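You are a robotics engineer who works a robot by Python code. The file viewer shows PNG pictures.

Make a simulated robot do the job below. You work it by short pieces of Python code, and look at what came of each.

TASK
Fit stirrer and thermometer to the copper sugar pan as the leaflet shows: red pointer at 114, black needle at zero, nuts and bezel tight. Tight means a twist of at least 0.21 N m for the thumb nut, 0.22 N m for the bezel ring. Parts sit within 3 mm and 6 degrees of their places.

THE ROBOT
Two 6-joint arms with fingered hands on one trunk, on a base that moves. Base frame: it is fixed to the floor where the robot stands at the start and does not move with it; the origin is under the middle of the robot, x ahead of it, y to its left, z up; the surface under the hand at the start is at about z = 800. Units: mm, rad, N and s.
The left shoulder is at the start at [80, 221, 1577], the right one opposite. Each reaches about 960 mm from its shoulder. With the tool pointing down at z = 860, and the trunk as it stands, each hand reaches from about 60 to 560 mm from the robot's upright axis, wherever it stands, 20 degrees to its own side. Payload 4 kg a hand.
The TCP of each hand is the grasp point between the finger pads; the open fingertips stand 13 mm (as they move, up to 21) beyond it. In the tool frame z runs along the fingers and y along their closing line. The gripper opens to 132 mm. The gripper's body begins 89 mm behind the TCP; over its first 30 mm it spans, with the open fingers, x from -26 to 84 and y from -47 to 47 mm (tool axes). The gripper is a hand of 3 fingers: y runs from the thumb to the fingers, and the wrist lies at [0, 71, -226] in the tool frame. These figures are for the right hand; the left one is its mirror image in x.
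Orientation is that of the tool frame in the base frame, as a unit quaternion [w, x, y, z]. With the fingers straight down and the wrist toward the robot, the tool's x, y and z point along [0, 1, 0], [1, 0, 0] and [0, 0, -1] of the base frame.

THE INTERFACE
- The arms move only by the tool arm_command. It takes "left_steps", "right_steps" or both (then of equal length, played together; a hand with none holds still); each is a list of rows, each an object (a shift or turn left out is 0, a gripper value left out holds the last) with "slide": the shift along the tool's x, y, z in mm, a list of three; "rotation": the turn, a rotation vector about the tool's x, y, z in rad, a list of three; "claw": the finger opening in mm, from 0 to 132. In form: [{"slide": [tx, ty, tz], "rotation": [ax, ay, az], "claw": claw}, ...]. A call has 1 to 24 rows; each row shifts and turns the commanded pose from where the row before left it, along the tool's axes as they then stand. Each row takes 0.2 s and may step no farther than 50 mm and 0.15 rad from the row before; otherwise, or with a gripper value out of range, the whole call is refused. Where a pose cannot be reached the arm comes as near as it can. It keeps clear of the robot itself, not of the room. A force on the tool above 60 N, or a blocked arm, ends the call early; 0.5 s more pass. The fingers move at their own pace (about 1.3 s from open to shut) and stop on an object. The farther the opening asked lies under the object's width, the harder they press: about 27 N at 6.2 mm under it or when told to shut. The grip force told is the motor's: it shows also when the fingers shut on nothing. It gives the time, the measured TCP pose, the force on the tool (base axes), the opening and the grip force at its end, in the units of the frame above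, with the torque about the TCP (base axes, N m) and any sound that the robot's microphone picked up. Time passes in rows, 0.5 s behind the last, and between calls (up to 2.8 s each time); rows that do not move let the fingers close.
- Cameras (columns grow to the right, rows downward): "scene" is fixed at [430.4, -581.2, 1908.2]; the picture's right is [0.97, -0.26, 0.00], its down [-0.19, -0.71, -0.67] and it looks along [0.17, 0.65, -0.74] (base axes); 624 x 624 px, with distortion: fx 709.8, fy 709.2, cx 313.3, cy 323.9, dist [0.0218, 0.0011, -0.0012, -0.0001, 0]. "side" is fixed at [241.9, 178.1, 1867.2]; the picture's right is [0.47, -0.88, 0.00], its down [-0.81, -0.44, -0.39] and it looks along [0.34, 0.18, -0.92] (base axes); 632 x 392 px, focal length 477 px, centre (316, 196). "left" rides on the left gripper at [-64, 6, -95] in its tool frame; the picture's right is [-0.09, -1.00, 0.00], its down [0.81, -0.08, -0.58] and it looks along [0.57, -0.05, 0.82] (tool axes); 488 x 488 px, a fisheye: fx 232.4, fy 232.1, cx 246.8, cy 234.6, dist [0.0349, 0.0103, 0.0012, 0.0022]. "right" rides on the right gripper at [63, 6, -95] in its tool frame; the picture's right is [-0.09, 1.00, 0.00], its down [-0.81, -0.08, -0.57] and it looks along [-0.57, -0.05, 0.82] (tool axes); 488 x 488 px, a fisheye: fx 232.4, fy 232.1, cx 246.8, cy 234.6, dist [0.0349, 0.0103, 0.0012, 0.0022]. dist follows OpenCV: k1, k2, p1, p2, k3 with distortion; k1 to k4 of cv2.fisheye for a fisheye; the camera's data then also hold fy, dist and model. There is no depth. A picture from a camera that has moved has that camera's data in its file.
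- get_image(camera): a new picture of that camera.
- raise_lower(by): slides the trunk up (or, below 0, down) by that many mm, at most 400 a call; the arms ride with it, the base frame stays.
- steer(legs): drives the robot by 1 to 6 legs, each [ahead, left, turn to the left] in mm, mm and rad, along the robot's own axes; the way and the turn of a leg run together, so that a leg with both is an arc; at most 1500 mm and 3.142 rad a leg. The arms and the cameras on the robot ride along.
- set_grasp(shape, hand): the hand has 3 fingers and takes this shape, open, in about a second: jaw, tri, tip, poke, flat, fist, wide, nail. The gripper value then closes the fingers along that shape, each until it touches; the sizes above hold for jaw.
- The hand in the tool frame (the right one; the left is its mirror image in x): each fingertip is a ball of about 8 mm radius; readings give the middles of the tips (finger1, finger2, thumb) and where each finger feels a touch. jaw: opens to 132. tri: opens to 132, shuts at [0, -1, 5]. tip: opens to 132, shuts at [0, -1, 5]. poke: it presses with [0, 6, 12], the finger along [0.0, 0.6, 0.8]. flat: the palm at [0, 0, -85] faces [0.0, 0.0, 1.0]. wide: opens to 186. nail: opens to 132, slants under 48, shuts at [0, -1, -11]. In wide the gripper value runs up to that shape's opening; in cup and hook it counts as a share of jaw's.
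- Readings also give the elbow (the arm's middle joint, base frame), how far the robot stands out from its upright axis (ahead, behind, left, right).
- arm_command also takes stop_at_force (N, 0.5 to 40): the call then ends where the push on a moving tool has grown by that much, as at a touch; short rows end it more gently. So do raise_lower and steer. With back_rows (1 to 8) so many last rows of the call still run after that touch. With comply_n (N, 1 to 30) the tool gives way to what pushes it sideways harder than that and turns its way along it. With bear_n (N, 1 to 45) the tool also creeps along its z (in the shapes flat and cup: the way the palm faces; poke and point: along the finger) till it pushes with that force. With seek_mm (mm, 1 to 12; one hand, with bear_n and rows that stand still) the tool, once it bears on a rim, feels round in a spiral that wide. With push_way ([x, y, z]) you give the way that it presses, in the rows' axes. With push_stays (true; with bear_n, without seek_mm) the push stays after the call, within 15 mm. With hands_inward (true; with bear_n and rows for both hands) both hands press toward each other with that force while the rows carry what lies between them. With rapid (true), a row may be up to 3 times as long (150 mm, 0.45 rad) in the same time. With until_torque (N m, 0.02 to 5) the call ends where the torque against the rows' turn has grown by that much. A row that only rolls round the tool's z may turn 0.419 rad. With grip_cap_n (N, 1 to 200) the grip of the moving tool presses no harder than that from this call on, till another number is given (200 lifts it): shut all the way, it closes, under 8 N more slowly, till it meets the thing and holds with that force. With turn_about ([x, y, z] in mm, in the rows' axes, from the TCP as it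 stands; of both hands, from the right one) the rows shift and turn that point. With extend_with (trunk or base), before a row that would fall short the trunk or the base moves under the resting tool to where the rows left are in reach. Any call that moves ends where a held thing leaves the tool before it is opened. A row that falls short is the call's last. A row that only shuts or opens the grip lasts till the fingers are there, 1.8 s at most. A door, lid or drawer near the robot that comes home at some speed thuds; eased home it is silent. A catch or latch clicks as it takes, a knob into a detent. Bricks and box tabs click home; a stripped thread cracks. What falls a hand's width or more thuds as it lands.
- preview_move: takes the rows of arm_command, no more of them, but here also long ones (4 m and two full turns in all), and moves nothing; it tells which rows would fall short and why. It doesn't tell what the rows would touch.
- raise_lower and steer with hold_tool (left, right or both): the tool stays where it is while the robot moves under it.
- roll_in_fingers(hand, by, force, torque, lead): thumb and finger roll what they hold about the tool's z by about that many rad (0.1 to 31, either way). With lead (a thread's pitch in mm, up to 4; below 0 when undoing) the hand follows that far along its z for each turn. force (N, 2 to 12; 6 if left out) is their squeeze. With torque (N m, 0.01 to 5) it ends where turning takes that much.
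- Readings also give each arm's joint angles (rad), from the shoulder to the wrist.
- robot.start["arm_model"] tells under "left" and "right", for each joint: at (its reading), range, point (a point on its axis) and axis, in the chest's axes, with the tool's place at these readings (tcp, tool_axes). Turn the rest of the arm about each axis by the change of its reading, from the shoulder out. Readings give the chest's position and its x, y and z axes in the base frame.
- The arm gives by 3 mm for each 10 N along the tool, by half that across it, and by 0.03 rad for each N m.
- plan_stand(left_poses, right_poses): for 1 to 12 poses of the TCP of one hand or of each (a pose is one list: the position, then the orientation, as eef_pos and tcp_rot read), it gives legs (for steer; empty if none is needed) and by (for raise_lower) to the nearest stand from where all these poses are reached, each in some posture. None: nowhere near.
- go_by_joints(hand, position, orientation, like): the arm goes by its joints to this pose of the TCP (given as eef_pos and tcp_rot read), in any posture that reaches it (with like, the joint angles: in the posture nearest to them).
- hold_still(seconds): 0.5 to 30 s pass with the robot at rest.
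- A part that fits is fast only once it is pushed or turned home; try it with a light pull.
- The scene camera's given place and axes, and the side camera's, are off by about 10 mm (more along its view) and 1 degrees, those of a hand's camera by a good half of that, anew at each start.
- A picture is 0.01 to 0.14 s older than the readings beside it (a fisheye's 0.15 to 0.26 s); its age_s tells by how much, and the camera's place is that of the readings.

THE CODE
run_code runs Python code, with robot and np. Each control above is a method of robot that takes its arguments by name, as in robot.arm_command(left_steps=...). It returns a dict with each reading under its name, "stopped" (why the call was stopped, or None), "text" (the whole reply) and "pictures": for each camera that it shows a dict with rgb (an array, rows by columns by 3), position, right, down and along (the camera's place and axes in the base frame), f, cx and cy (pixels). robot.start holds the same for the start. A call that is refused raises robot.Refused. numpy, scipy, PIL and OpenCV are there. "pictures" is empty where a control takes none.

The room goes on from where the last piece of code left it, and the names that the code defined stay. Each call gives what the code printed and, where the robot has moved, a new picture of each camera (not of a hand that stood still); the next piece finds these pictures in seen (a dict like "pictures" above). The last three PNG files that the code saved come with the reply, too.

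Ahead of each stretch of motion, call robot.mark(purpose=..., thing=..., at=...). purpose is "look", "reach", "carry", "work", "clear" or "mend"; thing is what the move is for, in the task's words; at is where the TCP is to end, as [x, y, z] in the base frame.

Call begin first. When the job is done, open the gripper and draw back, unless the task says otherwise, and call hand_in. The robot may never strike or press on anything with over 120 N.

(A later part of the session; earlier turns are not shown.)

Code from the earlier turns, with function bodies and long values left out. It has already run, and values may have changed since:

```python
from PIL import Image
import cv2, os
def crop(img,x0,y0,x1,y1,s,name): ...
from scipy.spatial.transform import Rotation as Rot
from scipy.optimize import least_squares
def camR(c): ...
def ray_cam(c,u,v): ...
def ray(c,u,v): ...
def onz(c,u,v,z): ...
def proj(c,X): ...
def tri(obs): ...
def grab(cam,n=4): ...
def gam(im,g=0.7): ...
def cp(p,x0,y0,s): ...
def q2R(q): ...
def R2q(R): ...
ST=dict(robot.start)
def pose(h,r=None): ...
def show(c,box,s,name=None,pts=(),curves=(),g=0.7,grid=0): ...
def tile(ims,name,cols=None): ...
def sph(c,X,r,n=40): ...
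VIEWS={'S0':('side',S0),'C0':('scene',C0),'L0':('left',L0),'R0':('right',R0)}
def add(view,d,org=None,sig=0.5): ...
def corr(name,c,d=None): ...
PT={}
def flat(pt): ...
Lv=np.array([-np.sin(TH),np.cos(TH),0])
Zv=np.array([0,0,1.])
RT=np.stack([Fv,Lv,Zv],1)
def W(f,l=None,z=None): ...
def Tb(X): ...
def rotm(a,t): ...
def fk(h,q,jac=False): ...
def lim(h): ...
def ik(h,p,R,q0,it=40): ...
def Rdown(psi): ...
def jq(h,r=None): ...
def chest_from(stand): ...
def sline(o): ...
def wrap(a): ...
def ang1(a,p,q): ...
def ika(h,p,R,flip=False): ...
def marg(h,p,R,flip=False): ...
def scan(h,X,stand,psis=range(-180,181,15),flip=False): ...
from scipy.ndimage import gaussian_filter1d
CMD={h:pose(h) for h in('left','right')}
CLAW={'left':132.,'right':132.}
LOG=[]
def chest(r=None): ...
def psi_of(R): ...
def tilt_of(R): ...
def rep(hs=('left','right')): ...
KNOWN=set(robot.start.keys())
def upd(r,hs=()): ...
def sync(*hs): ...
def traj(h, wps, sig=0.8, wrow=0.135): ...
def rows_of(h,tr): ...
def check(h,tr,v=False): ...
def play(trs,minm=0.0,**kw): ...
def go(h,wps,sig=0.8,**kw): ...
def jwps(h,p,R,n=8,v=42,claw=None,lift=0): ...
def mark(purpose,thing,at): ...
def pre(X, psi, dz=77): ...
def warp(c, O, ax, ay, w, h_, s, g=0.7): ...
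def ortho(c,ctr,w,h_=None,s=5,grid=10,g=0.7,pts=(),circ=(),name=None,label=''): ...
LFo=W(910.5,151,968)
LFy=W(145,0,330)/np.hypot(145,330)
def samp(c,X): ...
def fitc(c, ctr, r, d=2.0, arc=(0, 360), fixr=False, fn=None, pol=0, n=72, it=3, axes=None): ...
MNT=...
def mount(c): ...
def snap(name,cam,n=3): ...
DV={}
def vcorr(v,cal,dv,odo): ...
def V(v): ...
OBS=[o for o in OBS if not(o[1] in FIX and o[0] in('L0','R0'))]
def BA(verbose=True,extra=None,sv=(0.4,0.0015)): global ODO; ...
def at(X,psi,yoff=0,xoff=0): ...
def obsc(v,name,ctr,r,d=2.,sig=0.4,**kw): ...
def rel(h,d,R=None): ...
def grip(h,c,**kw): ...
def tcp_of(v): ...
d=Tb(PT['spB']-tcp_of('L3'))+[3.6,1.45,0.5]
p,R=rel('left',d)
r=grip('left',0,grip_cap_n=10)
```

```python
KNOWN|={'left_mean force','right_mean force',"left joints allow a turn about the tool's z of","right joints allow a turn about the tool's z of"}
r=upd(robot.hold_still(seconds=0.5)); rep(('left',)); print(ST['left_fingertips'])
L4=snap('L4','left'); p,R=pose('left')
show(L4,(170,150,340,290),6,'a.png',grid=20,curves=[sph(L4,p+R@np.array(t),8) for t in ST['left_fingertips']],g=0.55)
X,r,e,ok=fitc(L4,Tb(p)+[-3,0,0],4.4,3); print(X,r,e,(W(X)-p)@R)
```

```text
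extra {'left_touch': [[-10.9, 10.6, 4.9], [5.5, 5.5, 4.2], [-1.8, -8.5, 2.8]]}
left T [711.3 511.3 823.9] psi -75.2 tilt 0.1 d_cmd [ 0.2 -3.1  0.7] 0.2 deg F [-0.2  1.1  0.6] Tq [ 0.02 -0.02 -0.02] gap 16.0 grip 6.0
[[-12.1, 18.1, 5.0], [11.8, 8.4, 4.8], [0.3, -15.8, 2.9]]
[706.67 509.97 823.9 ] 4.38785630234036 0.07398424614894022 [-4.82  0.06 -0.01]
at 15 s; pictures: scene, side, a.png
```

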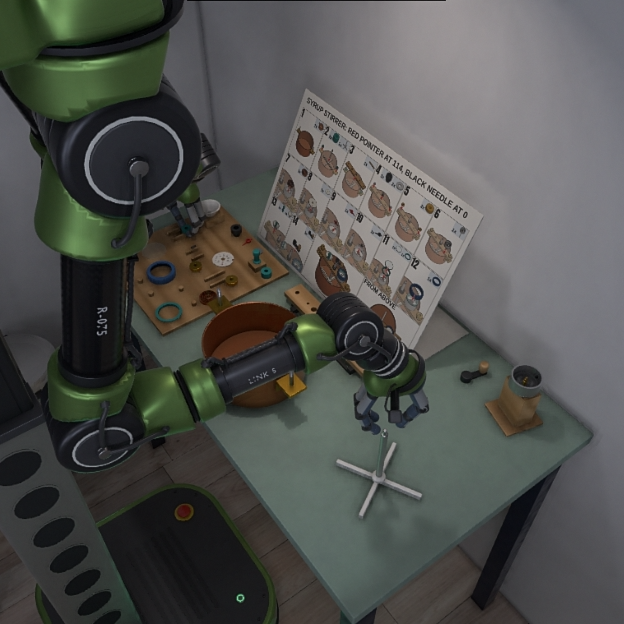

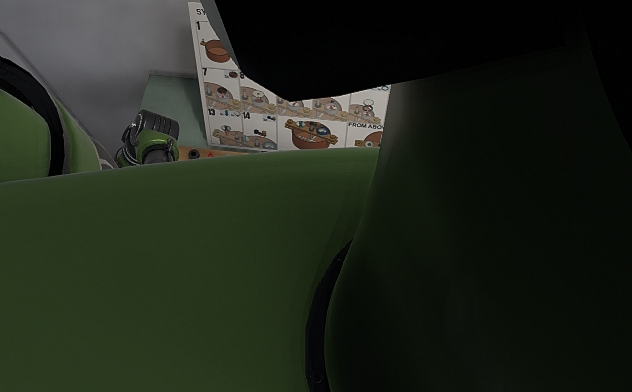

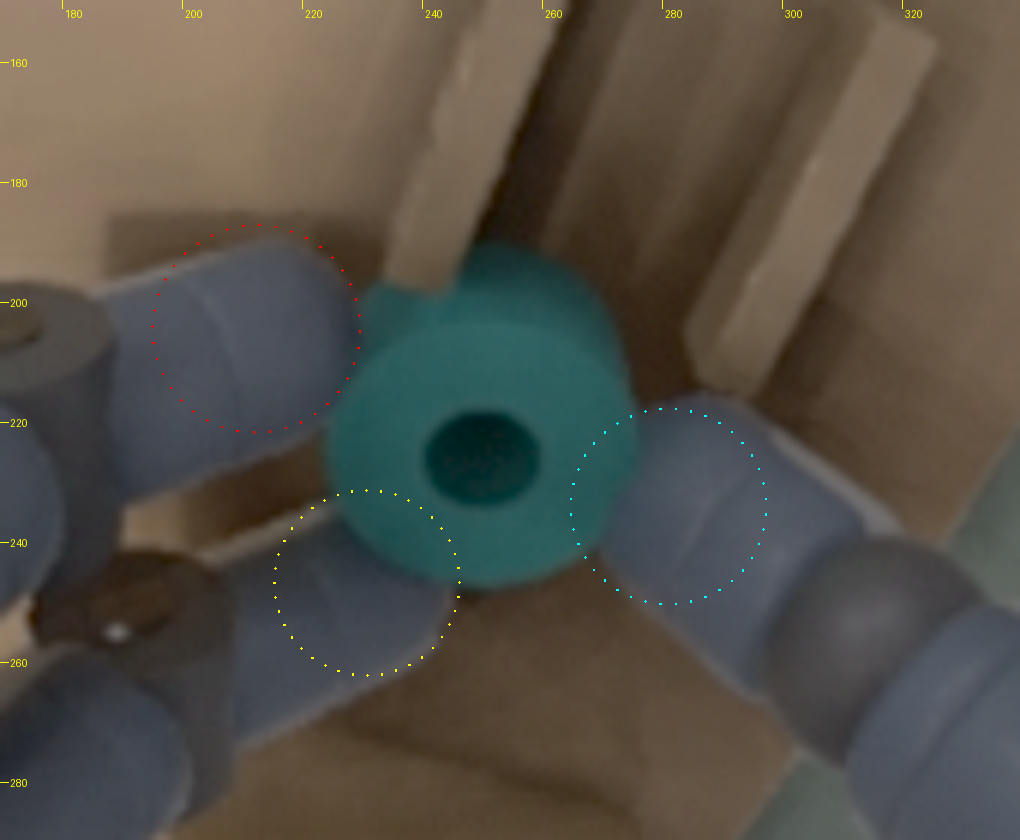

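```python
KNOWN|={'left_touch','right_touch'}
for z in(880,884,888,892):
    print(z,[ (lambda o:(o[0][:2].round(1).tolist(),round(o[1],1),round(o[2],2)))(fitc(V(v),(617.5,77.5,z),98,5,n=120)) for v in('C1','S0')])
print({k:Tb(PT[k]) for k in('studL','studR','lugL','lugR','lugLa','lugLb','lugRa','lugRb')})
a=ortho(V('C1'),(617.5,77.5,885),330,240,2.5,grid=20);b=ortho(V('S0'),(617.5,77.5,885),330,240,2.5,grid=20); tile([a,b],'a.png')
```

```text
880 [([620.1, 80.3], np.float64(98.9), 0.69), ([619.4, 76.0], np.float64(98.6), 0.72)]
884 [([618.1, 77.4], np.float64(98.5), 0.7), ([618.4, 75.3], np.float64(98.4), 0.8)]
888 [([617.7, 75.3], np.float64(97.3), 0.74), ([616.8, 76.9], np.float64(97.3), 0.76)]
892 [([616.1, 72.6], np.float64(97.0), 0.96), ([617.5, 77.3], np.float64(98.1), 0.7)]
{'studL': array([618.46, 200.85, 923.63]), 'studR': array([616.99, -47.02, 924.94]), 'lugL': array([617.22, 201.31, 878.71]), 'lugR': array([616.32, -48.15, 879.89]), 'lugLa': array([598.43, 222.33, 874.65]), 'lugLb': array([636.99, 222.86, 876.45]), 'lugRa': array([598.41, -68.94, 878.55]), 'lugRb': array([636.06, -68.27, 878.1 ])}
at 15 s; pictures: a.png
```

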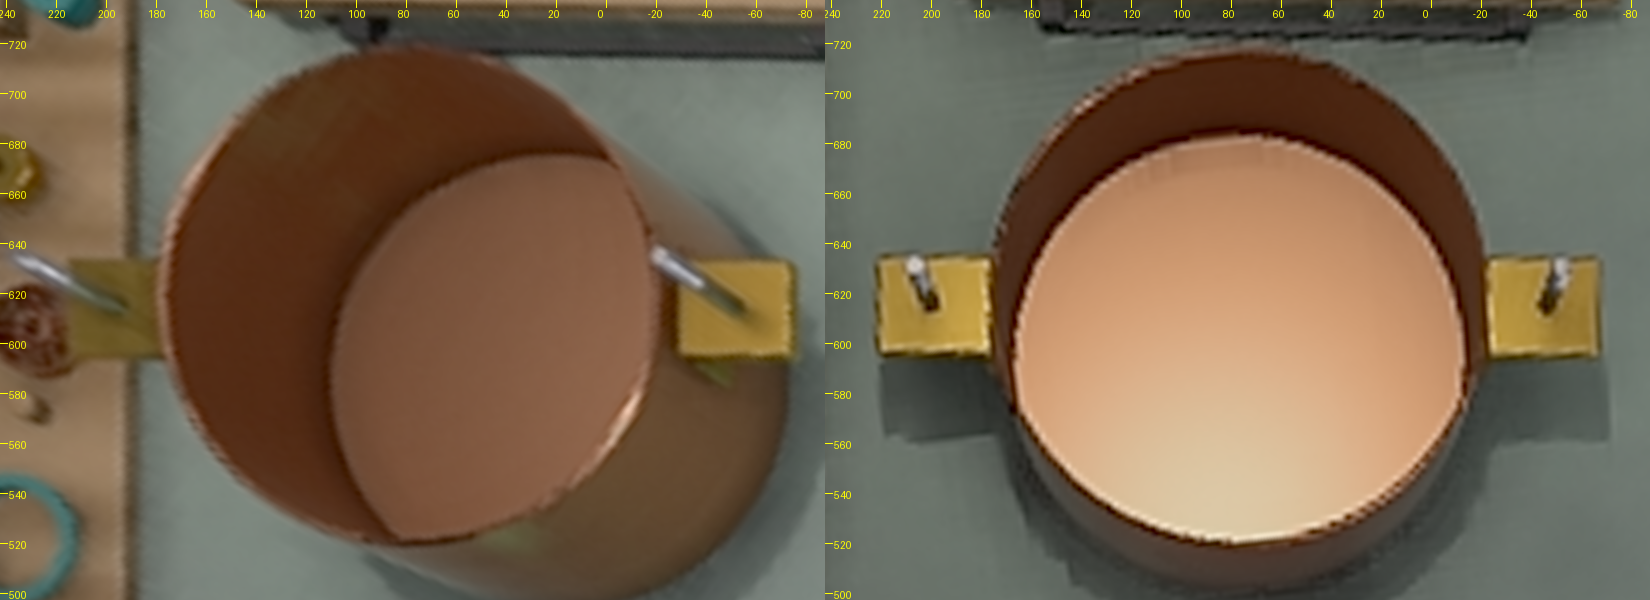

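```python
def nudge(h,k=0.4):
    p,R=pose(h); p0,R0_=CMD[h]; CMD[h]=(p0+k*(p-p0),Rot.from_rotvec(k*Rot.from_matrix(R@R0_.T).as_rotvec()).as_matrix()@R0_)
def snap(name,cam,n=3):
    c=grab(cam,n); c['cam']=cam
    if cam in MNT: c['rawpos']=c['position']; c['rawR']=camR(c); c['read']=pose(cam); c['tool']=CMD[cam]; c['tips']=np.array(ST[cam+'_fingertips']); c['q']=jq(cam); mount(c)
    VIEWS[name]=(cam,c); return corr(cam,c)
def put(X,psi,off):  # TCP pose that brings the tool point off to table point X
    R=Rdown(psi) if np.isscalar(psi) else psi; return W(X)-R@np.array(off,float),R
print(Tb(tcp_of('L3'))+d-Tb(CMD['left'][0]))
CMD['left']=(CMD['left'][0]+W(0,-2.0,1.0),CMD['left'][1]); CMD['right']=(CMD['right'][0]+W(-0.2,0,1.0),CMD['right'][1])
p,R=put((618.2,201,924+16+22),-170,(-10,0.5,0))
mark('carry','spacer',put((618.2,201,895),-170,(-5,0.5,0))[0])
p0,R0_=CMD['left']
go('left',[(p0+Zv*30,R0_,20),(W(680,440,935),Rdown(-100),40),(p+W(10,50,8),Rdown(-160),40),(p,R,25)])
nudge('left'); c=snap('L5','left'); print(ST['left_fingertips'],ST['left_touch'])
show(c,(170,110,340,290),5.5,'a.png',grid=20,pts=[proj(c,PT[k]) for k in PT])
```

```text
[-0.12 -1.42  1.44]
left T [620.3 191.6 960.6] psi -170.2 tilt 0.3 d_cmd [-0.1  0.3 -1.4] 0.3 deg F [0.1 0.5 0.1] Tq [ 0.02  0.   -0.04] gap 13.9 grip 6.8
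[[-11.9, 17.4, 5.9], [12.0, 7.2, 3.3], [-0.2, -14.7, 2.5]] [[-10.2, 12.1, 4.9], [4.6, 5.1, 4.0], [-1.5, -9.2, 4.3]]
at 19 s; pictures: scene, left, side, a.png
```

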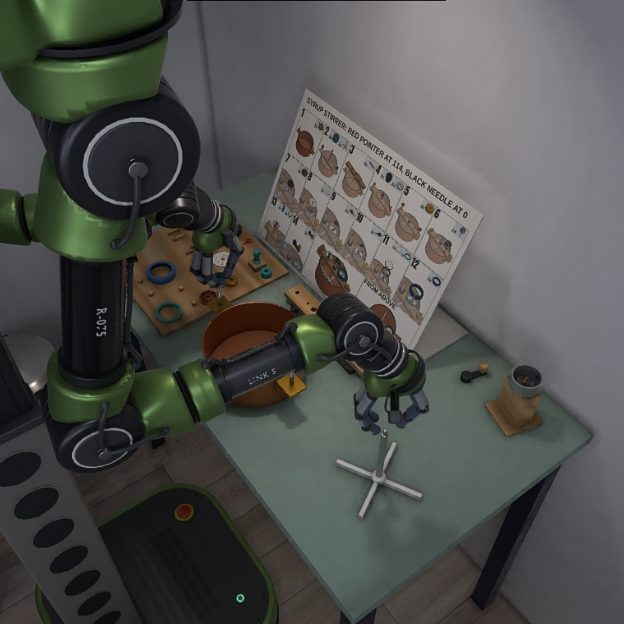

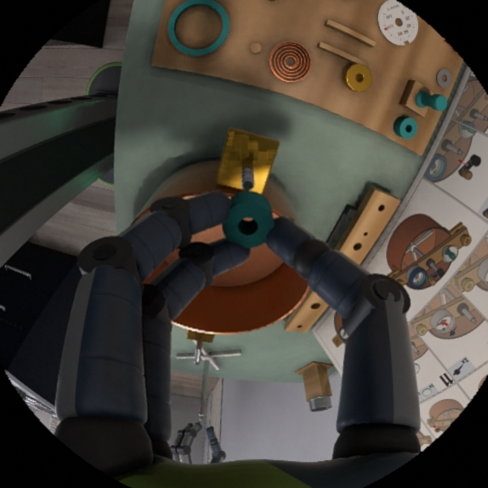

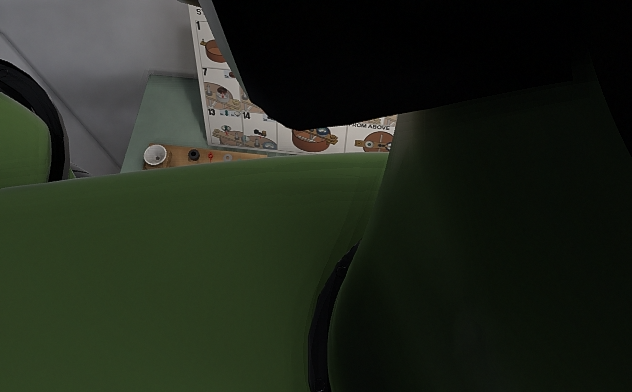

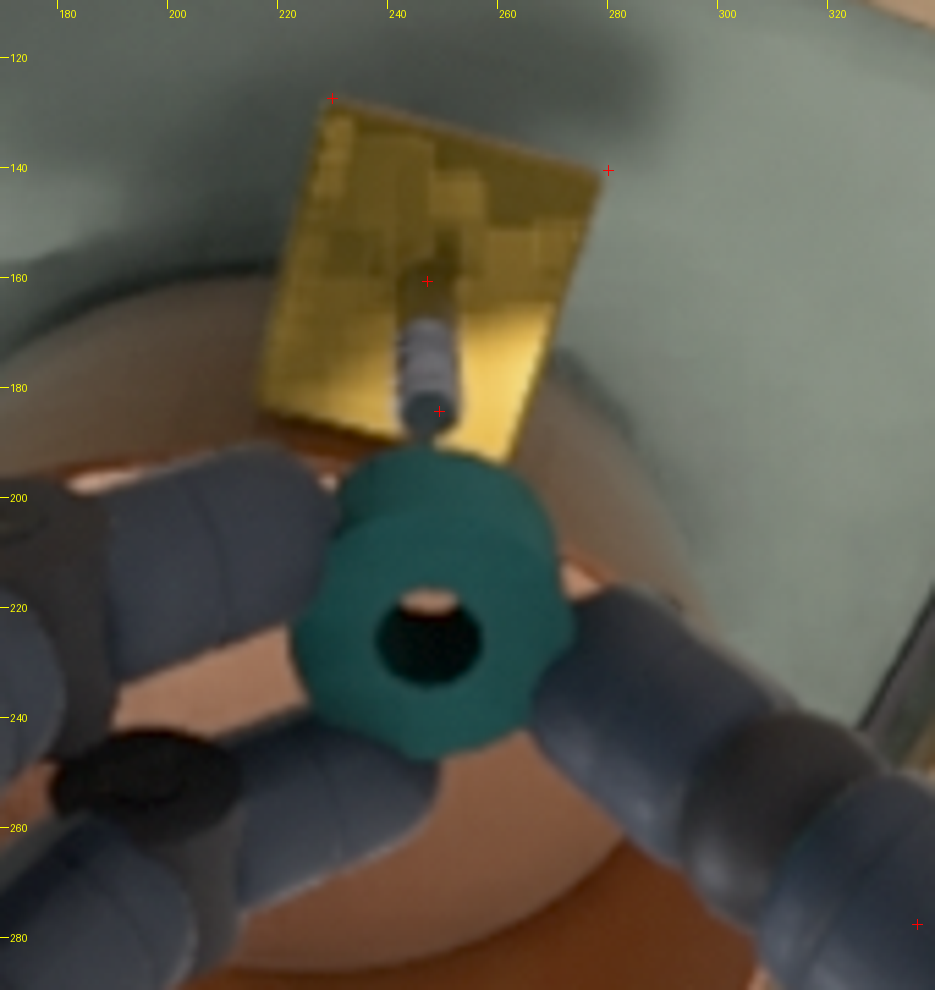

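```python
def circ3(O,R,z,r,arc=(0,360),n=60):
    arcs=[arc] if np.isscalar(arc[0]) else arc
    t=np.radians(np.concatenate([np.arange(a,b+1e-6,360/n) for a,b in arcs])); return O+(np.stack([r*np.cos(t),r*np.sin(t),np.full(len(t),z)],1))@R.T, (np.stack([-np.sin(t),np.cos(t),0*t],1))@R.T
def edges(c,X,Tn,d=2.5):
    uv=proj(c,X); tg=proj(c,X+0.05*Tn)-uv; tg/=np.linalg.norm(tg,axis=1)[:,None]; nr=np.stack([tg[:,1],-tg[:,0]],1)
    ss=np.linspace(-d,d,41); g=(uv[:,None,:]+ss[None,:,None]*nr[:,None,:]).astype(np.float32)
    I=np.sqrt(np.clip(cv2.remap(c['f32'],g[...,0],g[...,1],cv2.INTER_CUBIC),1,255))*16
    G=np.linalg.norm(np.gradient(gaussian_filter1d(I,0.3/(ss[1]-ss[0]),axis=1,mode='nearest'),ss,axis=1),axis=2); j=G.argmax(1)
    return uv+ss[j][:,None]*nr,nr,np.clip(G.max(1)/12,0,1)*((j>1)&(j<39))
def fitmodel(views,model,x0,sig,d=3,it=4):
    # model(x,c) -> list of (points, tangents); x0, sig: prior
    x0=np.array(x0,float); x=x0.copy(); sig=np.array(sig,float)
    def pts(x,c): m=model(x,c); return np.concatenate([a for a,b in m]),np.concatenate([b for a,b in m])
    for k in range(it):
        E=[edges(c,*pts(x,c),max(1.5,d/(1+k*0.5))) for c in views]
        def f(x): return np.concatenate([((proj(c,pts(x,c)[0])-e[0])*e[1]).sum(1)*e[2]/0.5 for c,e in zip(views,E)])
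        def g(x):
            r=f(x); return np.r_[np.sign(r)*np.sqrt(np.log1p(r*r)),(x-x0)/sig]
        s=least_squares(g,x,x_scale=sig); x=s.x
    sd=np.sqrt(np.diag(np.linalg.inv(s.jac.T@s.jac)))
    return x,sd,[[proj(c,a) for a,b in model(x,c)] for c in views]
def held(c,x):  # pose of a held part: x = tool xyz, tilt about tool x and y (deg)
    p,R=c['tool']; return p+R@x[:3],R@Rot.from_rotvec(np.radians([x[3],x[4],0])).as_matrix()
def spm(x,c):
    O,R=held(c,x); return [circ3(O,R,0,x[6],n=30),circ3(O,R,0,12,[(-10,5),(-80,-45),(-125,-110),(55,65),(80,95)] if c['tips'][0][1]<17.8 else [(-150,-60),(-40,10),(80,100)]),circ3(O,R,x[5],12,(150,235))]
ims=[]
for v in('L4','L5'):
    c=V(v); x,sd,cv=fitmodel([c],spm,[-4.8,0.5,0,0,0,15,4.4],[2,2,1.5,5,5,2,0.2]); print(x,sd); ims.append(show(c,(205,175,295,260),8,curves=cv[0],g=0.5))
tile(ims,'a.png')
c=V('L5'); print(fitc(c,(618,201,924),3.2,1.8)); print(Tb(onz(c,247.2,184.3,924)),Tb(onz(c,247.4,160,878)))
```

```text
[-5.28  0.08 -0.68  1.08  2.34 14.35  4.33] [0.33 0.07 0.52 0.93 0.97 0.65 0.05]
[-4.68  1.09  0.28  0.25  4.06 14.45  4.41] [0.39 0.07 0.6  0.98 1.41 0.84 0.06]
(array([617.44, 200.32, 924.  ]), np.float64(2.7938195657213787), 0.20277881543725973, np.float64(1.0))
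[617.14 200.72 924.  ] [617.2  201.78 878.  ]
at 19 s; pictures: a.png
```

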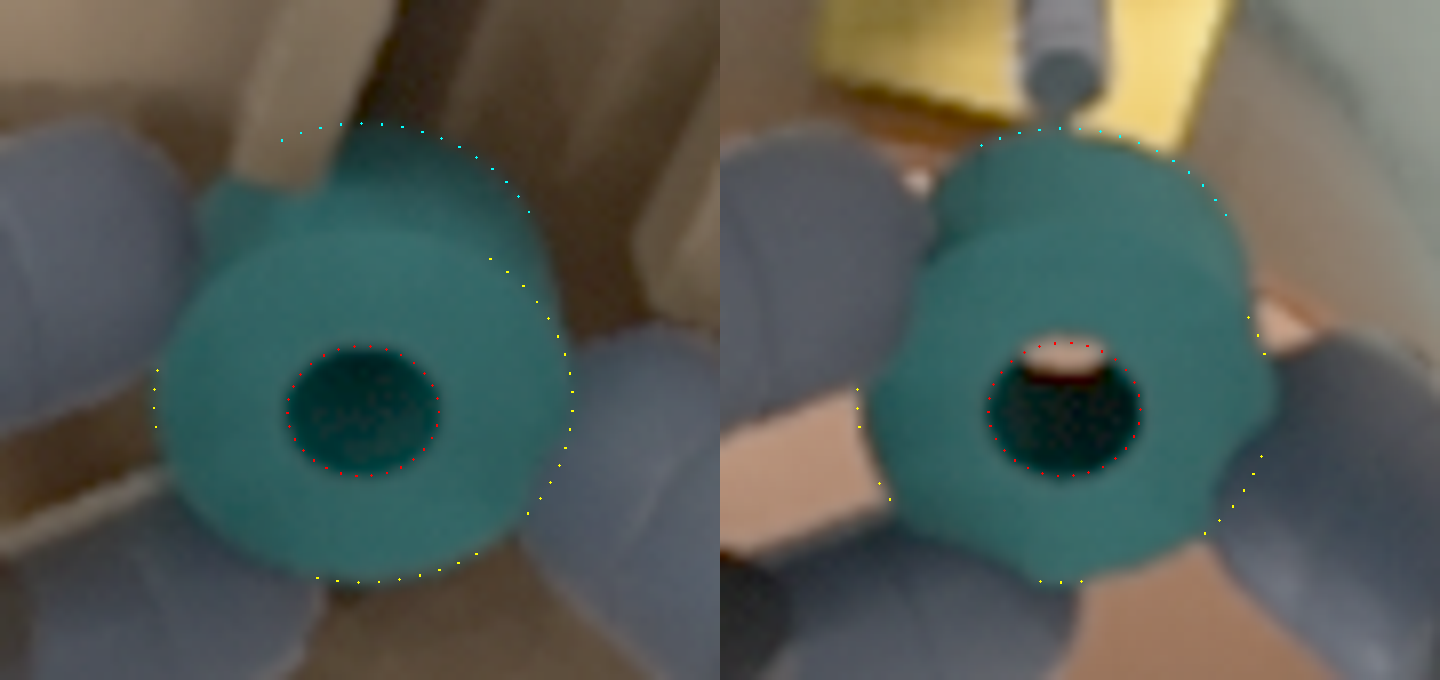

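```python
R=CMD['left'][1]; off=(-4.4,1.1,14.2)
p1,_=put((617.3,200.7,929),R,off); p2,_=put((617.3,201.0,880.5),R,off)
r=go('left',[(p1,R,12),(p2,R,10)],sig=0.5,stop_at_force=5)
c=snap('L6','left',2); show(c,(170,110,340,290),4,'a.png',grid=20)
```

```text
left T [619.  195.9 895.4] psi -170.2 tilt 0.1 d_cmd [-0.2 -1.   0.7] 0.1 deg F [ 1.1 -0.7  0.9] Tq [ 0.02 -0.03 -0.01] gap 14.6 grip 6.9
at 23 s; pictures: scene, left, side, a.png
```

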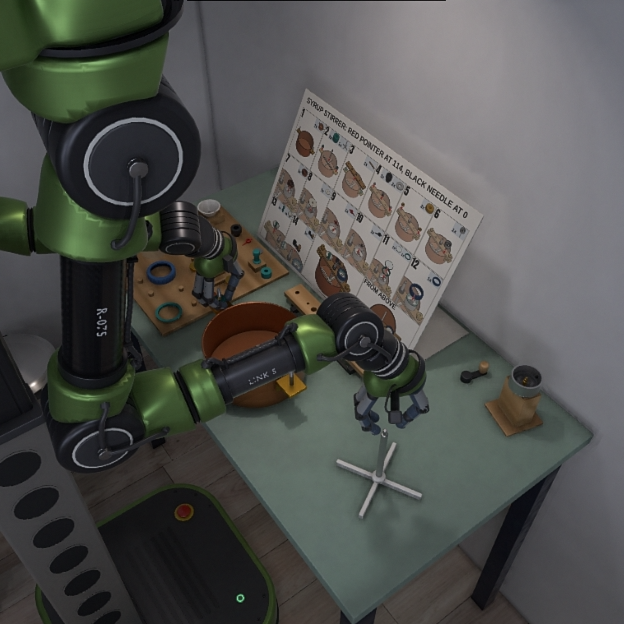

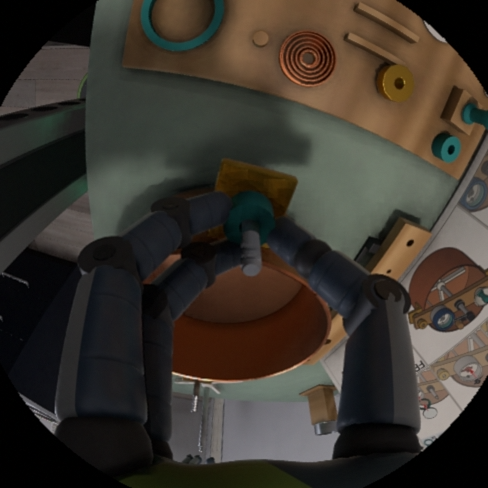

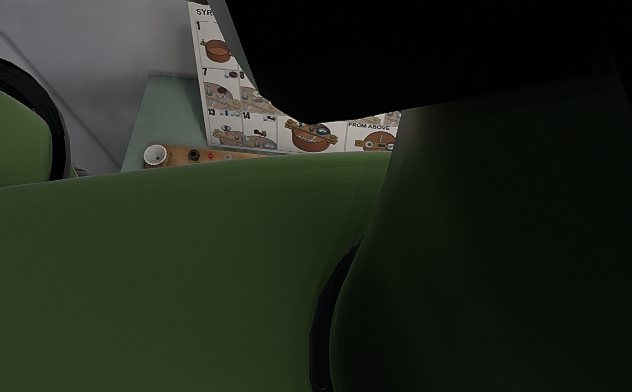

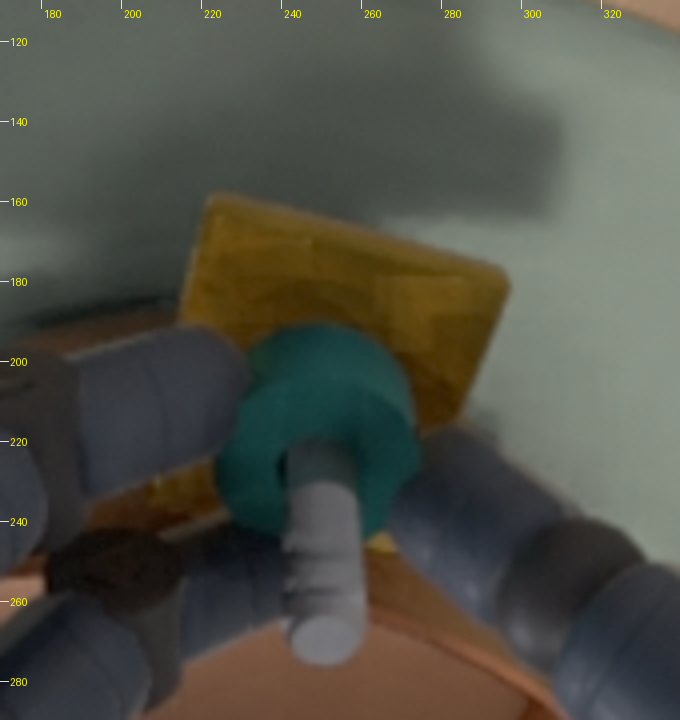

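```python
for v in('L5','L6'):
    for k,r0 in dict(spA=4.3,n1=3.8,gask=22.3,coil=3.5,p1=5,plug=6.5).items():
        try: obsc(v,k,Tb(PT[k]),r0,2.5 if k!='coil' else 1.8,sig=0.5 if k in('spA','n1','gask') else 1.0)
        except Exception as e: print(v,k,e)
OBS[:]=[o for o in OBS if not(o[0]=='L6' and o[1] in('plug','gask')) and o[1] not in('ra','rb','rc','rd','re','rf','rg','rh')]
add('L5',dict(studL=(247.3,184.5),lugLa=(229.3,127.8),lugLb=(279.3,141.3)),sig=0.6); add('L6',dict(studL=(250.4,269.3),lugLa=(222,158.5),lugLb=(297.6,178.5)),sig=1.0)
BA(extra=flat,sv=(0.7,0.002)); print({k:Tb(PT[k]).round(1).tolist() for k in('spA','plug','studL','studR','n1','coil')})
p0,R0_=CMD['left']; mark('clear','spacer',p0+Zv*50)
grip('left',36)
p,R=put(Tb(PT['spA'])+[0,0,25],-150,(0,1,0)); mark('reach','spacer',p-Zv*25)
go('left',[(p0+Zv*52,R0_,25,38),(W(740,262,935),Rdown(-155),40,42),(p+Zv*25,R,30,42),(p,R,18,42)])
nudge('left'); c=snap('L7','left'); show(c,(150,100,350,290),4.5,'a.png',grid=20,pts=[proj(c,PT[k]) for k in PT])
print(fitc(c,Tb(PT['spA']),4.4,2.5),fitc(c,Tb(PT['spA']),12,2.5,arc=(-180,60)))
```

```text
L5 spA [776.09 277.16 824.46] r 3.60 e 0.09 ok 1.00
L5 n1 [700.43 300.   823.53] r 3.84 e 0.21 ok 1.00
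L5 gask [543.97 302.8  814.15] r 22.40 e 0.16 ok 1.00
L5 coil [634.21 290.22 817.5 ] r 4.36 e 0.13 ok 1.00
L5 p1 [600.38 293.54 817.61] r 4.75 e 0.14 ok 1.00
L5 plug [775.8  312.27 856.41] r 7.83 e 0.32 ok 1.00
L6 spA [776.63 279.63 824.46] r 3.84 e 0.15 ok 1.00
L6 n1 [701.01 301.78 823.53] r 3.95 e 0.11 ok 1.00
L6 gask [545.3  303.15 814.15] r 22.27 e 0.15 ok 0.64
L6 coil [634.65 291.37 817.5 ] r 4.47 e 0.13 ok 1.00
L6 p1 [601.26 294.46 817.61] r 4.82 e 0.08 ok 1.00
L6 plug [776.37 314.08 856.41] r 6.50 e 9.00 ok 0.00
left [-0.89 -2.79  4.54] [ 0.05 -0.15  0.33] sd [0.57 0.84 0.99] [0.17 0.13 0.11]
right [-6.73 -0.74 -1.27] [-0.35 -0.02 -0.29] sd [1.22 1.   1.25] [0.19 0.23 0.2 ]
odo [0.82 0.6 ] -0.013862852127170698 cost 55.3 257
 dv L2 [-0.96 -2.03  0.29] [-0.06  0.02 -0.01]
 dv R2 [ 0.01 -0.05 -0.17] [-0.02 -0.01  0.02]
 dv L3 [ 0.32  0.72 -0.74] [-0.02 -0.06 -0.01]
 dv R3 [0.11 0.06 0.11] [ 0.04  0.   -0.02]
 dv L5 [ 0.47  0.61 -0.14] [ 0.03 -0.05  0.07]
 dv L6 [-0.21 -0.65  0.04] [-0.01  0.02 -0.05]
res ('C0', 'tabFL') [-1.14 -3.54]
{'spA': [777.2, 278.8, 824.0], 'plug': [775.8, 313.5, 857.2], 'studL': [618.0, 201.2, 923.6], 'studR': [616.9, -46.8, 924.8], 'n1': [701.2, 301.3, 823.3], 'coil': [634.7, 291.2, 817.5]}
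left T [619.  197.1 895.5] psi -170.2 tilt 0.1 d_cmd [-0.1  0.2  0.8] 0.1 deg F [ 0.4 -0.1 -0.5] Tq [0.01 0.04 0.  ] gap 34.9 grip 0.1
[[-12.5, 25.6, 6.1], [11.5, 25.3, 4.8], [-0.4, -26.9, 5.2]]
left T [778.8 280.4 848.4] psi -150.2 tilt 0.3 d_cmd [ 0.7  1.1 -0.6] 0.4 deg F [-0.8 -0.  -0.2] Tq [ 0.01 -0.    0.02] gap 40.8 grip 0.1
(array([776.11, 278.44, 823.97]), np.float64(4.181815219818616), 0.06499104411870993, np.float64(1.0)) (array([775.93, 278.6 , 823.97]), np.float64(11.757906158766176), 0.14300471168347612, np.float64(1.0))
at 28 s; pictures: scene, left, side, a.png
```

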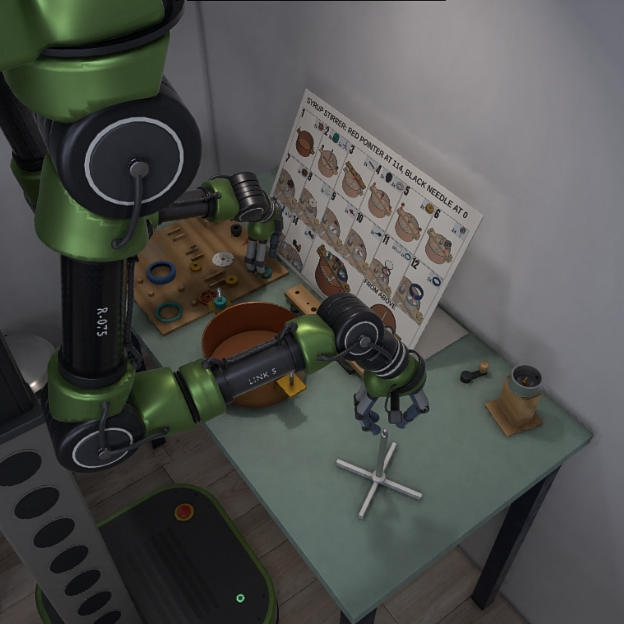

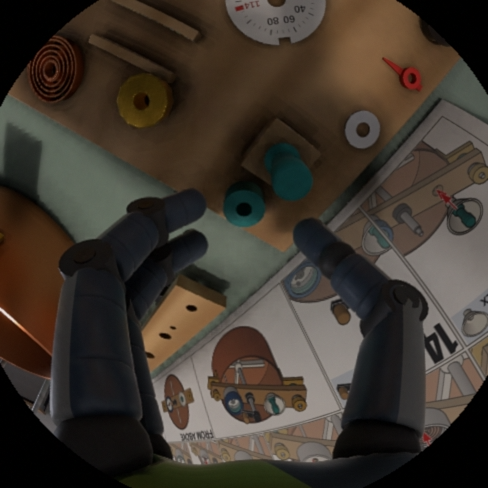

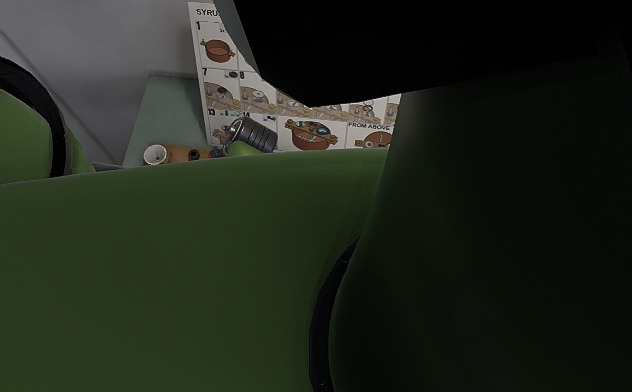

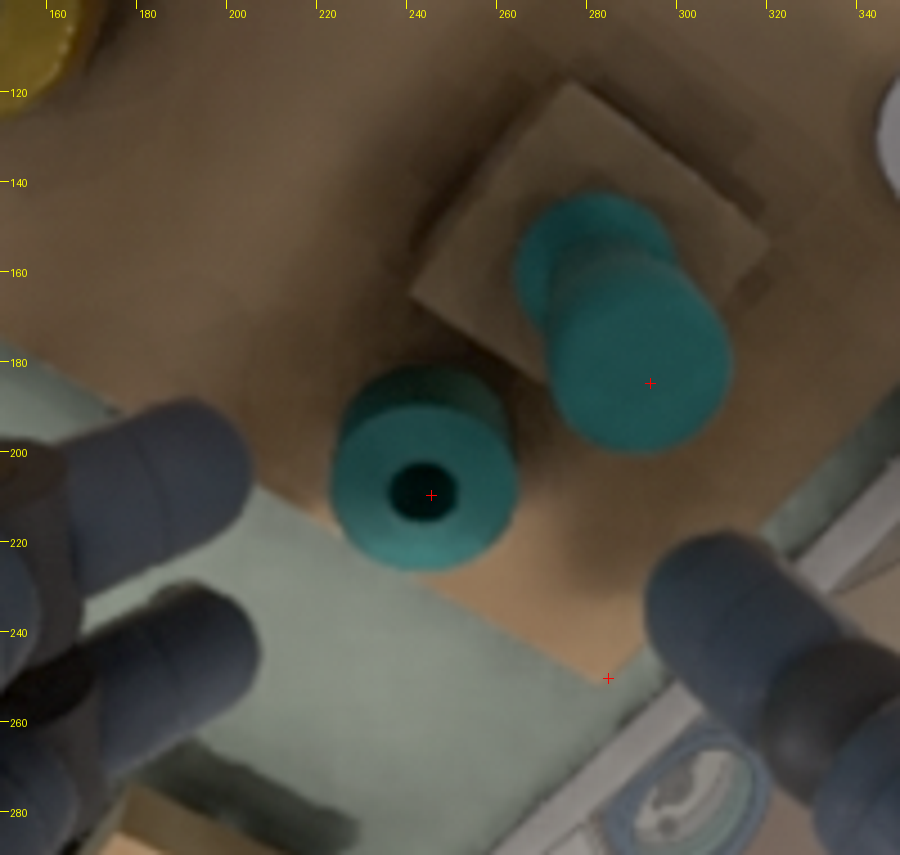

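```python
c=V('L7')
Image.fromarray(warp(c,LFo-LFy*105+Lv*10,-Lv,LFy,500,150,3.4,0.6)).save('b.png')
def wm(x): return W(x[:3]),RT
def spw(x,c): O,R=wm(x); return [circ3(O,R,0,x[4],n=30),circ3(O,R,0,12,(-200,70)),circ3(O,R,-x[3],12,(60,170))]
x,sd,cv=fitmodel([c],spw,[776.3,278,822.5,14,4.3],[3,3,3,2,.3]); print(x,sd)
p,R=put([x[0],x[1],x[2]-1.5],CMD['left'][1],(0,1,0)); mark('reach','spacer',p)
go('left',[(p,R,12)],sig=0.6)
def close(h,cap,n=2,c=0,**kw):
    r=upd(robot.arm_command(**{h+'_steps':[{'claw':c}]+[{}]*n},grip_cap_n=cap,**kw)); CLAW[h]=c; rep((h,)); print(ST[h+'_fingertips'],r.get(h+'_touch')); return r
close('left',8)
if ST['left_finger_gap']>8:
    p0,R0_=CMD['left']; p,R=put((616.9,-47,924.5+12.5+22),-172,(-7,1,0)); mark('carry','spacer',p-Zv*67)
    go('left',[(p0+Zv*40,R0_,22),(W(720,200,950),Rdown(-160),42),(p+W(8,50,8),R,42),(p,R,25)])
    nudge('left'); c=snap('L8','left'); print(ST['left_fingertips'],ST['left_touch'])
    x,sd,cv=fitmodel([c],spm,[0,1,-1,0,0,14.3,4.4],[3,3,1.5,4,4,.5,0.1]); print(x,sd)
    show(c,(190,130,310,280),6,'a.png',grid=20,pts=[proj(c,PT[k]) for k in PT],curves=cv[0])
```

```text
[776.65 277.63 822.04  13.83   4.3 ] [0.18 0.27 0.53 0.42 0.06]
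left T [777.9 278.6 824.4] psi -150.2 tilt 0.4 d_cmd [0.4 0.4 3.9] 0.3 deg F [-1.8  0.3  8.2] Tq [0.03 0.06 0.01] gap 41.3 grip 0.1
left T [779.9 278.4 825.1] psi -150.2 tilt 0.6 d_cmd [2.4 0.3 4.6] 0.5 deg F [1.8 0.8 5.2] Tq [ 0.08 -0.13  0.01] gap 24.5 grip 0.0
[[-12.5, 17.4, 5.0], [11.3, 28.5, 5.3], [-0.3, -19.6, 3.5]] [None, [7.7, 28.5, 14.9], [-0.1, -20.3, 14.1]]
left T [619.6 -55.9 961.3] psi -171.6 tilt 0.3 d_cmd [ 0.7 -2.1  2.3] 0.5 deg F [ 0.1 -0.7 -0.5] Tq [0.03 0.02 0.02] gap 18.0 grip 3.3
[[-12.3, 15.7, 4.4], [12.1, 22.3, 4.8], [-0.1, -15.7, 3.7]] [[-6.4, 13.1, 4.7], None, [-0.6, -8.7, 4.4]]
[ 1.22  1.79  1.06  1.07 -0.51 14.01  4.35] [0.38 0.07 0.52 0.9  0.9  0.37 0.05]
at 34 s; pictures: scene, left, side, b.png, a.png
```

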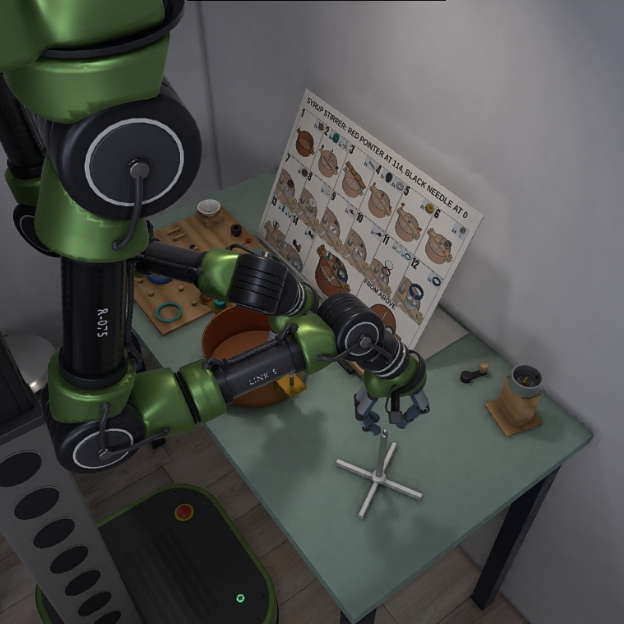

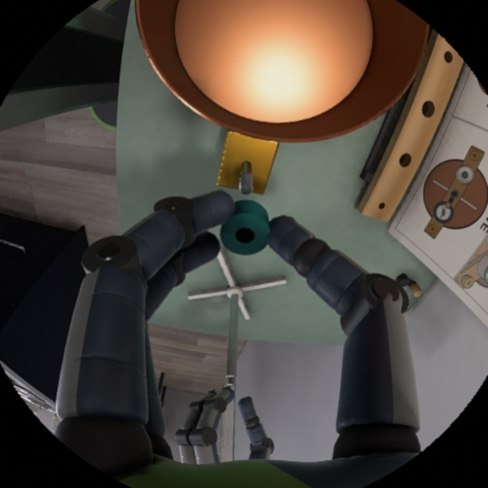

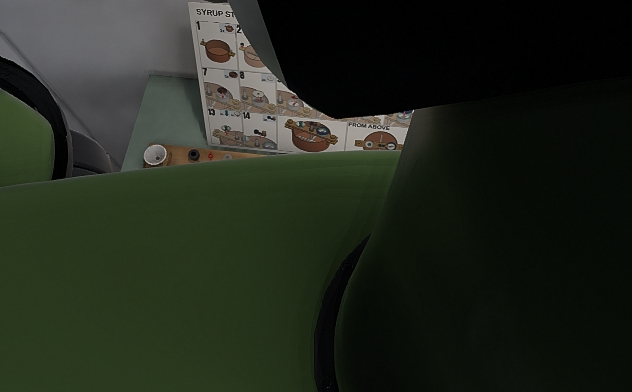

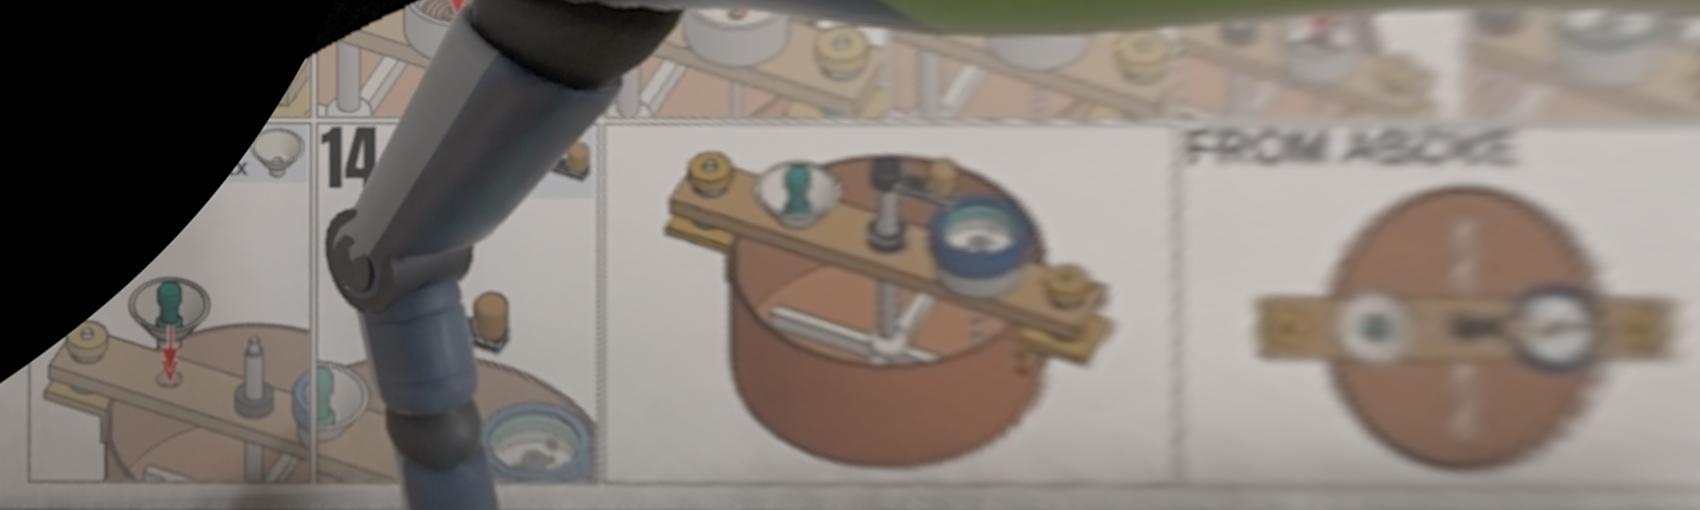

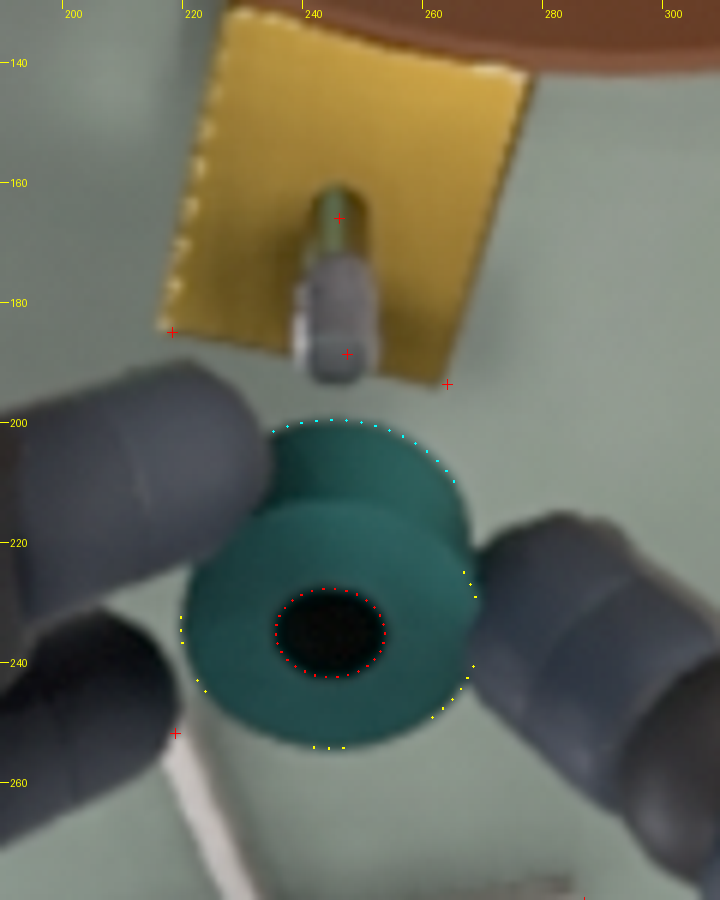

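```python
c=V('L8')
def studm(x,c):
    O=W(x[:3]); a=np.degrees(np.arctan2(*(Tb(c['position'])[:2]-x[:2])[::-1])); out=[circ3(O,RT,0,x[3],(a+110,a+250),n=30)]
    for s in(90,-90):
        zz=np.arange(-4,-24,-2.); u=RT@np.array([np.cos(np.radians(a+s)),np.sin(np.radians(a+s)),0]); out.append((O+x[4]*u+zz[:,None]*Zv,np.tile(Zv,(len(zz),1))))
    return out
x,sd,cv=fitmodel([c],studm,[616,-47,924.3,2.9,4],[2,2,.3,.2,.3]); print(x,sd); xs=x.copy()
R=CMD['left'][1]; off=(1.0,1.6,15)
p1,_=put((x[0],x[1],929),R,off); p2,_=put((x[0],x[1],881.5),R,off)
r=go('left',[(p1,R,12),(p2,R,10)],sig=0.5,stop_at_force=5)
c=snap('L9','left',2); show(c,(170,110,340,290),3,'a.png',grid=20)
```

```text
[615.92 -47.71 924.33   2.97   4.47] [0.09 0.28 0.3  0.17 0.08]
STOPPED: stopped in row 7 (left hand): the force on the tool changed by as much as was asked; the commanded pose now lies on the row's line, as far along as the tool got
extra {'stopped in row 7 (left hand)': "the force on the tool changed by as much as was asked; the commanded pose now lies on the row's line, as far along as the tool got"}
left T [619.2 -47.3 917.7] psi -171.6 tilt 0.3 d_cmd [0. 0. 0.] 0.0 deg F [2.1 3.1 2.3] Tq [ 0.01  0.01 -0.02] gap 16.6 grip 8.2
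at 37 s; pictures: scene, left, side, a.png
```

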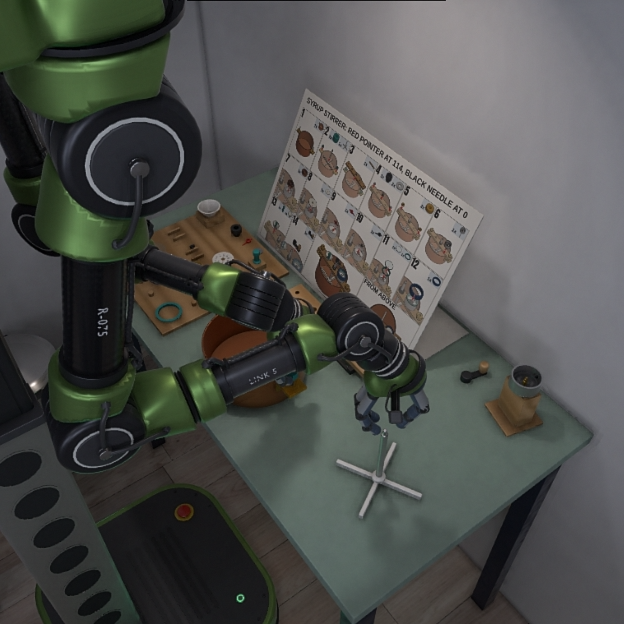

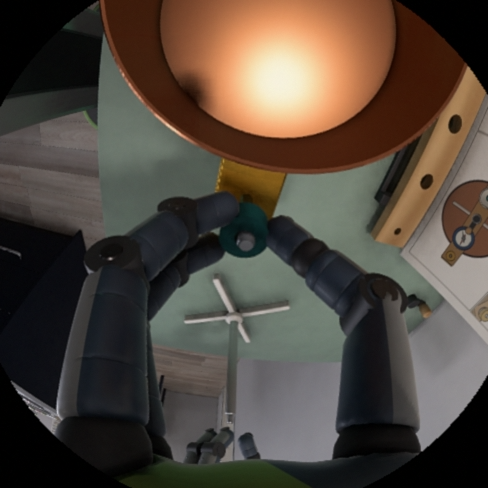

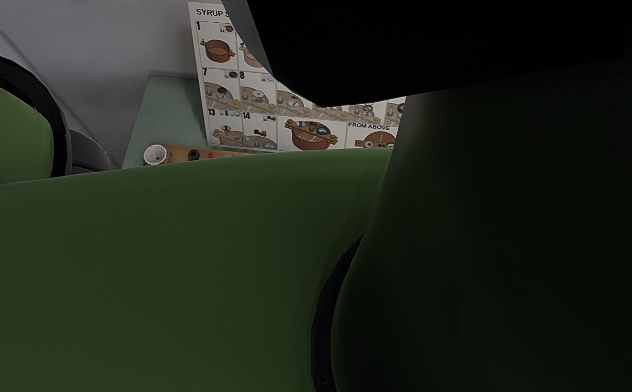

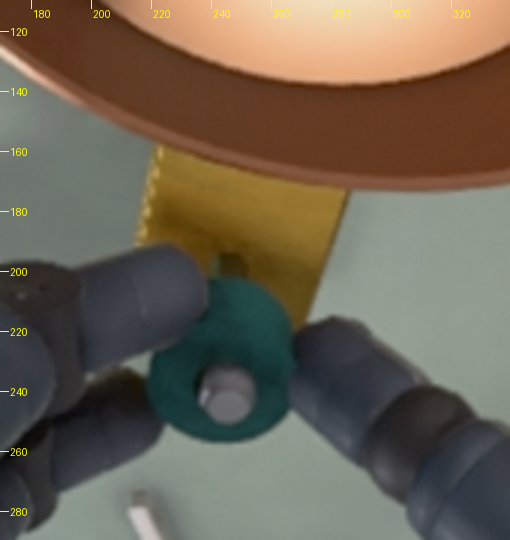

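```python
KNOWN|={'stopped in row %d (%s hand)'%(i,h) for i in range(1,25) for h in('left','right')}
p,R=rel('left',(0.4,0.6,-20.5))
r=go('left',[(p,R,8)],sig=0.4,stop_at_force=8)
if CMD['left'][0][2]<905:
    p0,R0_=CMD['left']; mark('clear','spacer',W(700,400,930))
    grip('left',36)
    go('left',[(p0+Zv*55,R0_,28,38),(W(640,100,985),Rdown(-165),44),(W(690,330,965),Rdown(-150),44),(W(700,400,930),Rdown(-140),30,45)])
    nudge('left'); c=snap('L10','left'); C2=snap('C2','scene',2)
    a=show(C2,(190,270,320,410),5);b=show(c,(100,0,400,330),2.2,pts=[proj(c,PT[k]) for k in PT]);tile([a,b],'a.png')
```

```text
STOPPED: stopped in row 3 (left hand): the force on the tool changed by as much as was asked; the commanded pose now lies on the row's line, as far along as the tool got
left T [619.7 -46.8 917.2] psi -171.6 tilt 0.3 d_cmd [0. 0. 0.] 0.0 deg F [1.8 3.2 2.7] Tq [ 0.03 -0.04 -0.03] gap 16.9 grip 7.9
at 38 s; pictures: scene, side
```

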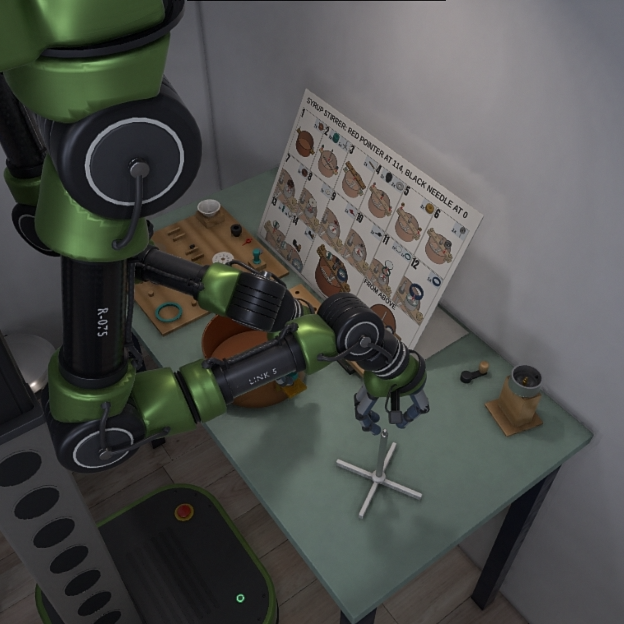

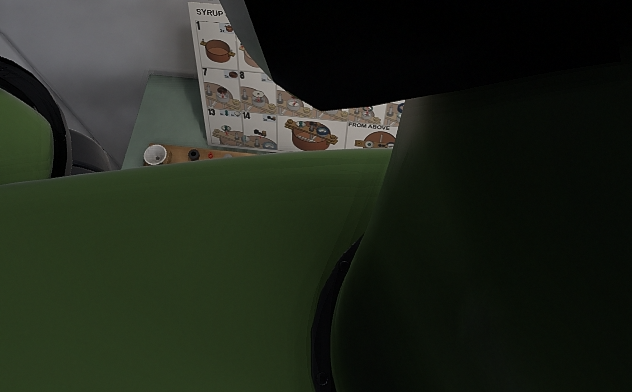

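```python
mark('clear','spacer',CMD['left'][0])
grip('left',36)
c=snap('L9b','left',2); show(c,(170,110,340,290),3,'a.png',grid=20)
```

```text
left T [620.  -46.5 918.2] psi -171.6 tilt 0.3 d_cmd [0.3 0.3 1. ] 0.0 deg F [-0.5  0.2  0.2] Tq [-0.01 -0.04 -0.04] gap 35.6 grip 0.0
[[-12.6, 26.2, 6.6], [11.8, 25.5, 5.1], [0.6, -27.2, 4.5]]
at 40 s; pictures: scene, left, side, a.png
```

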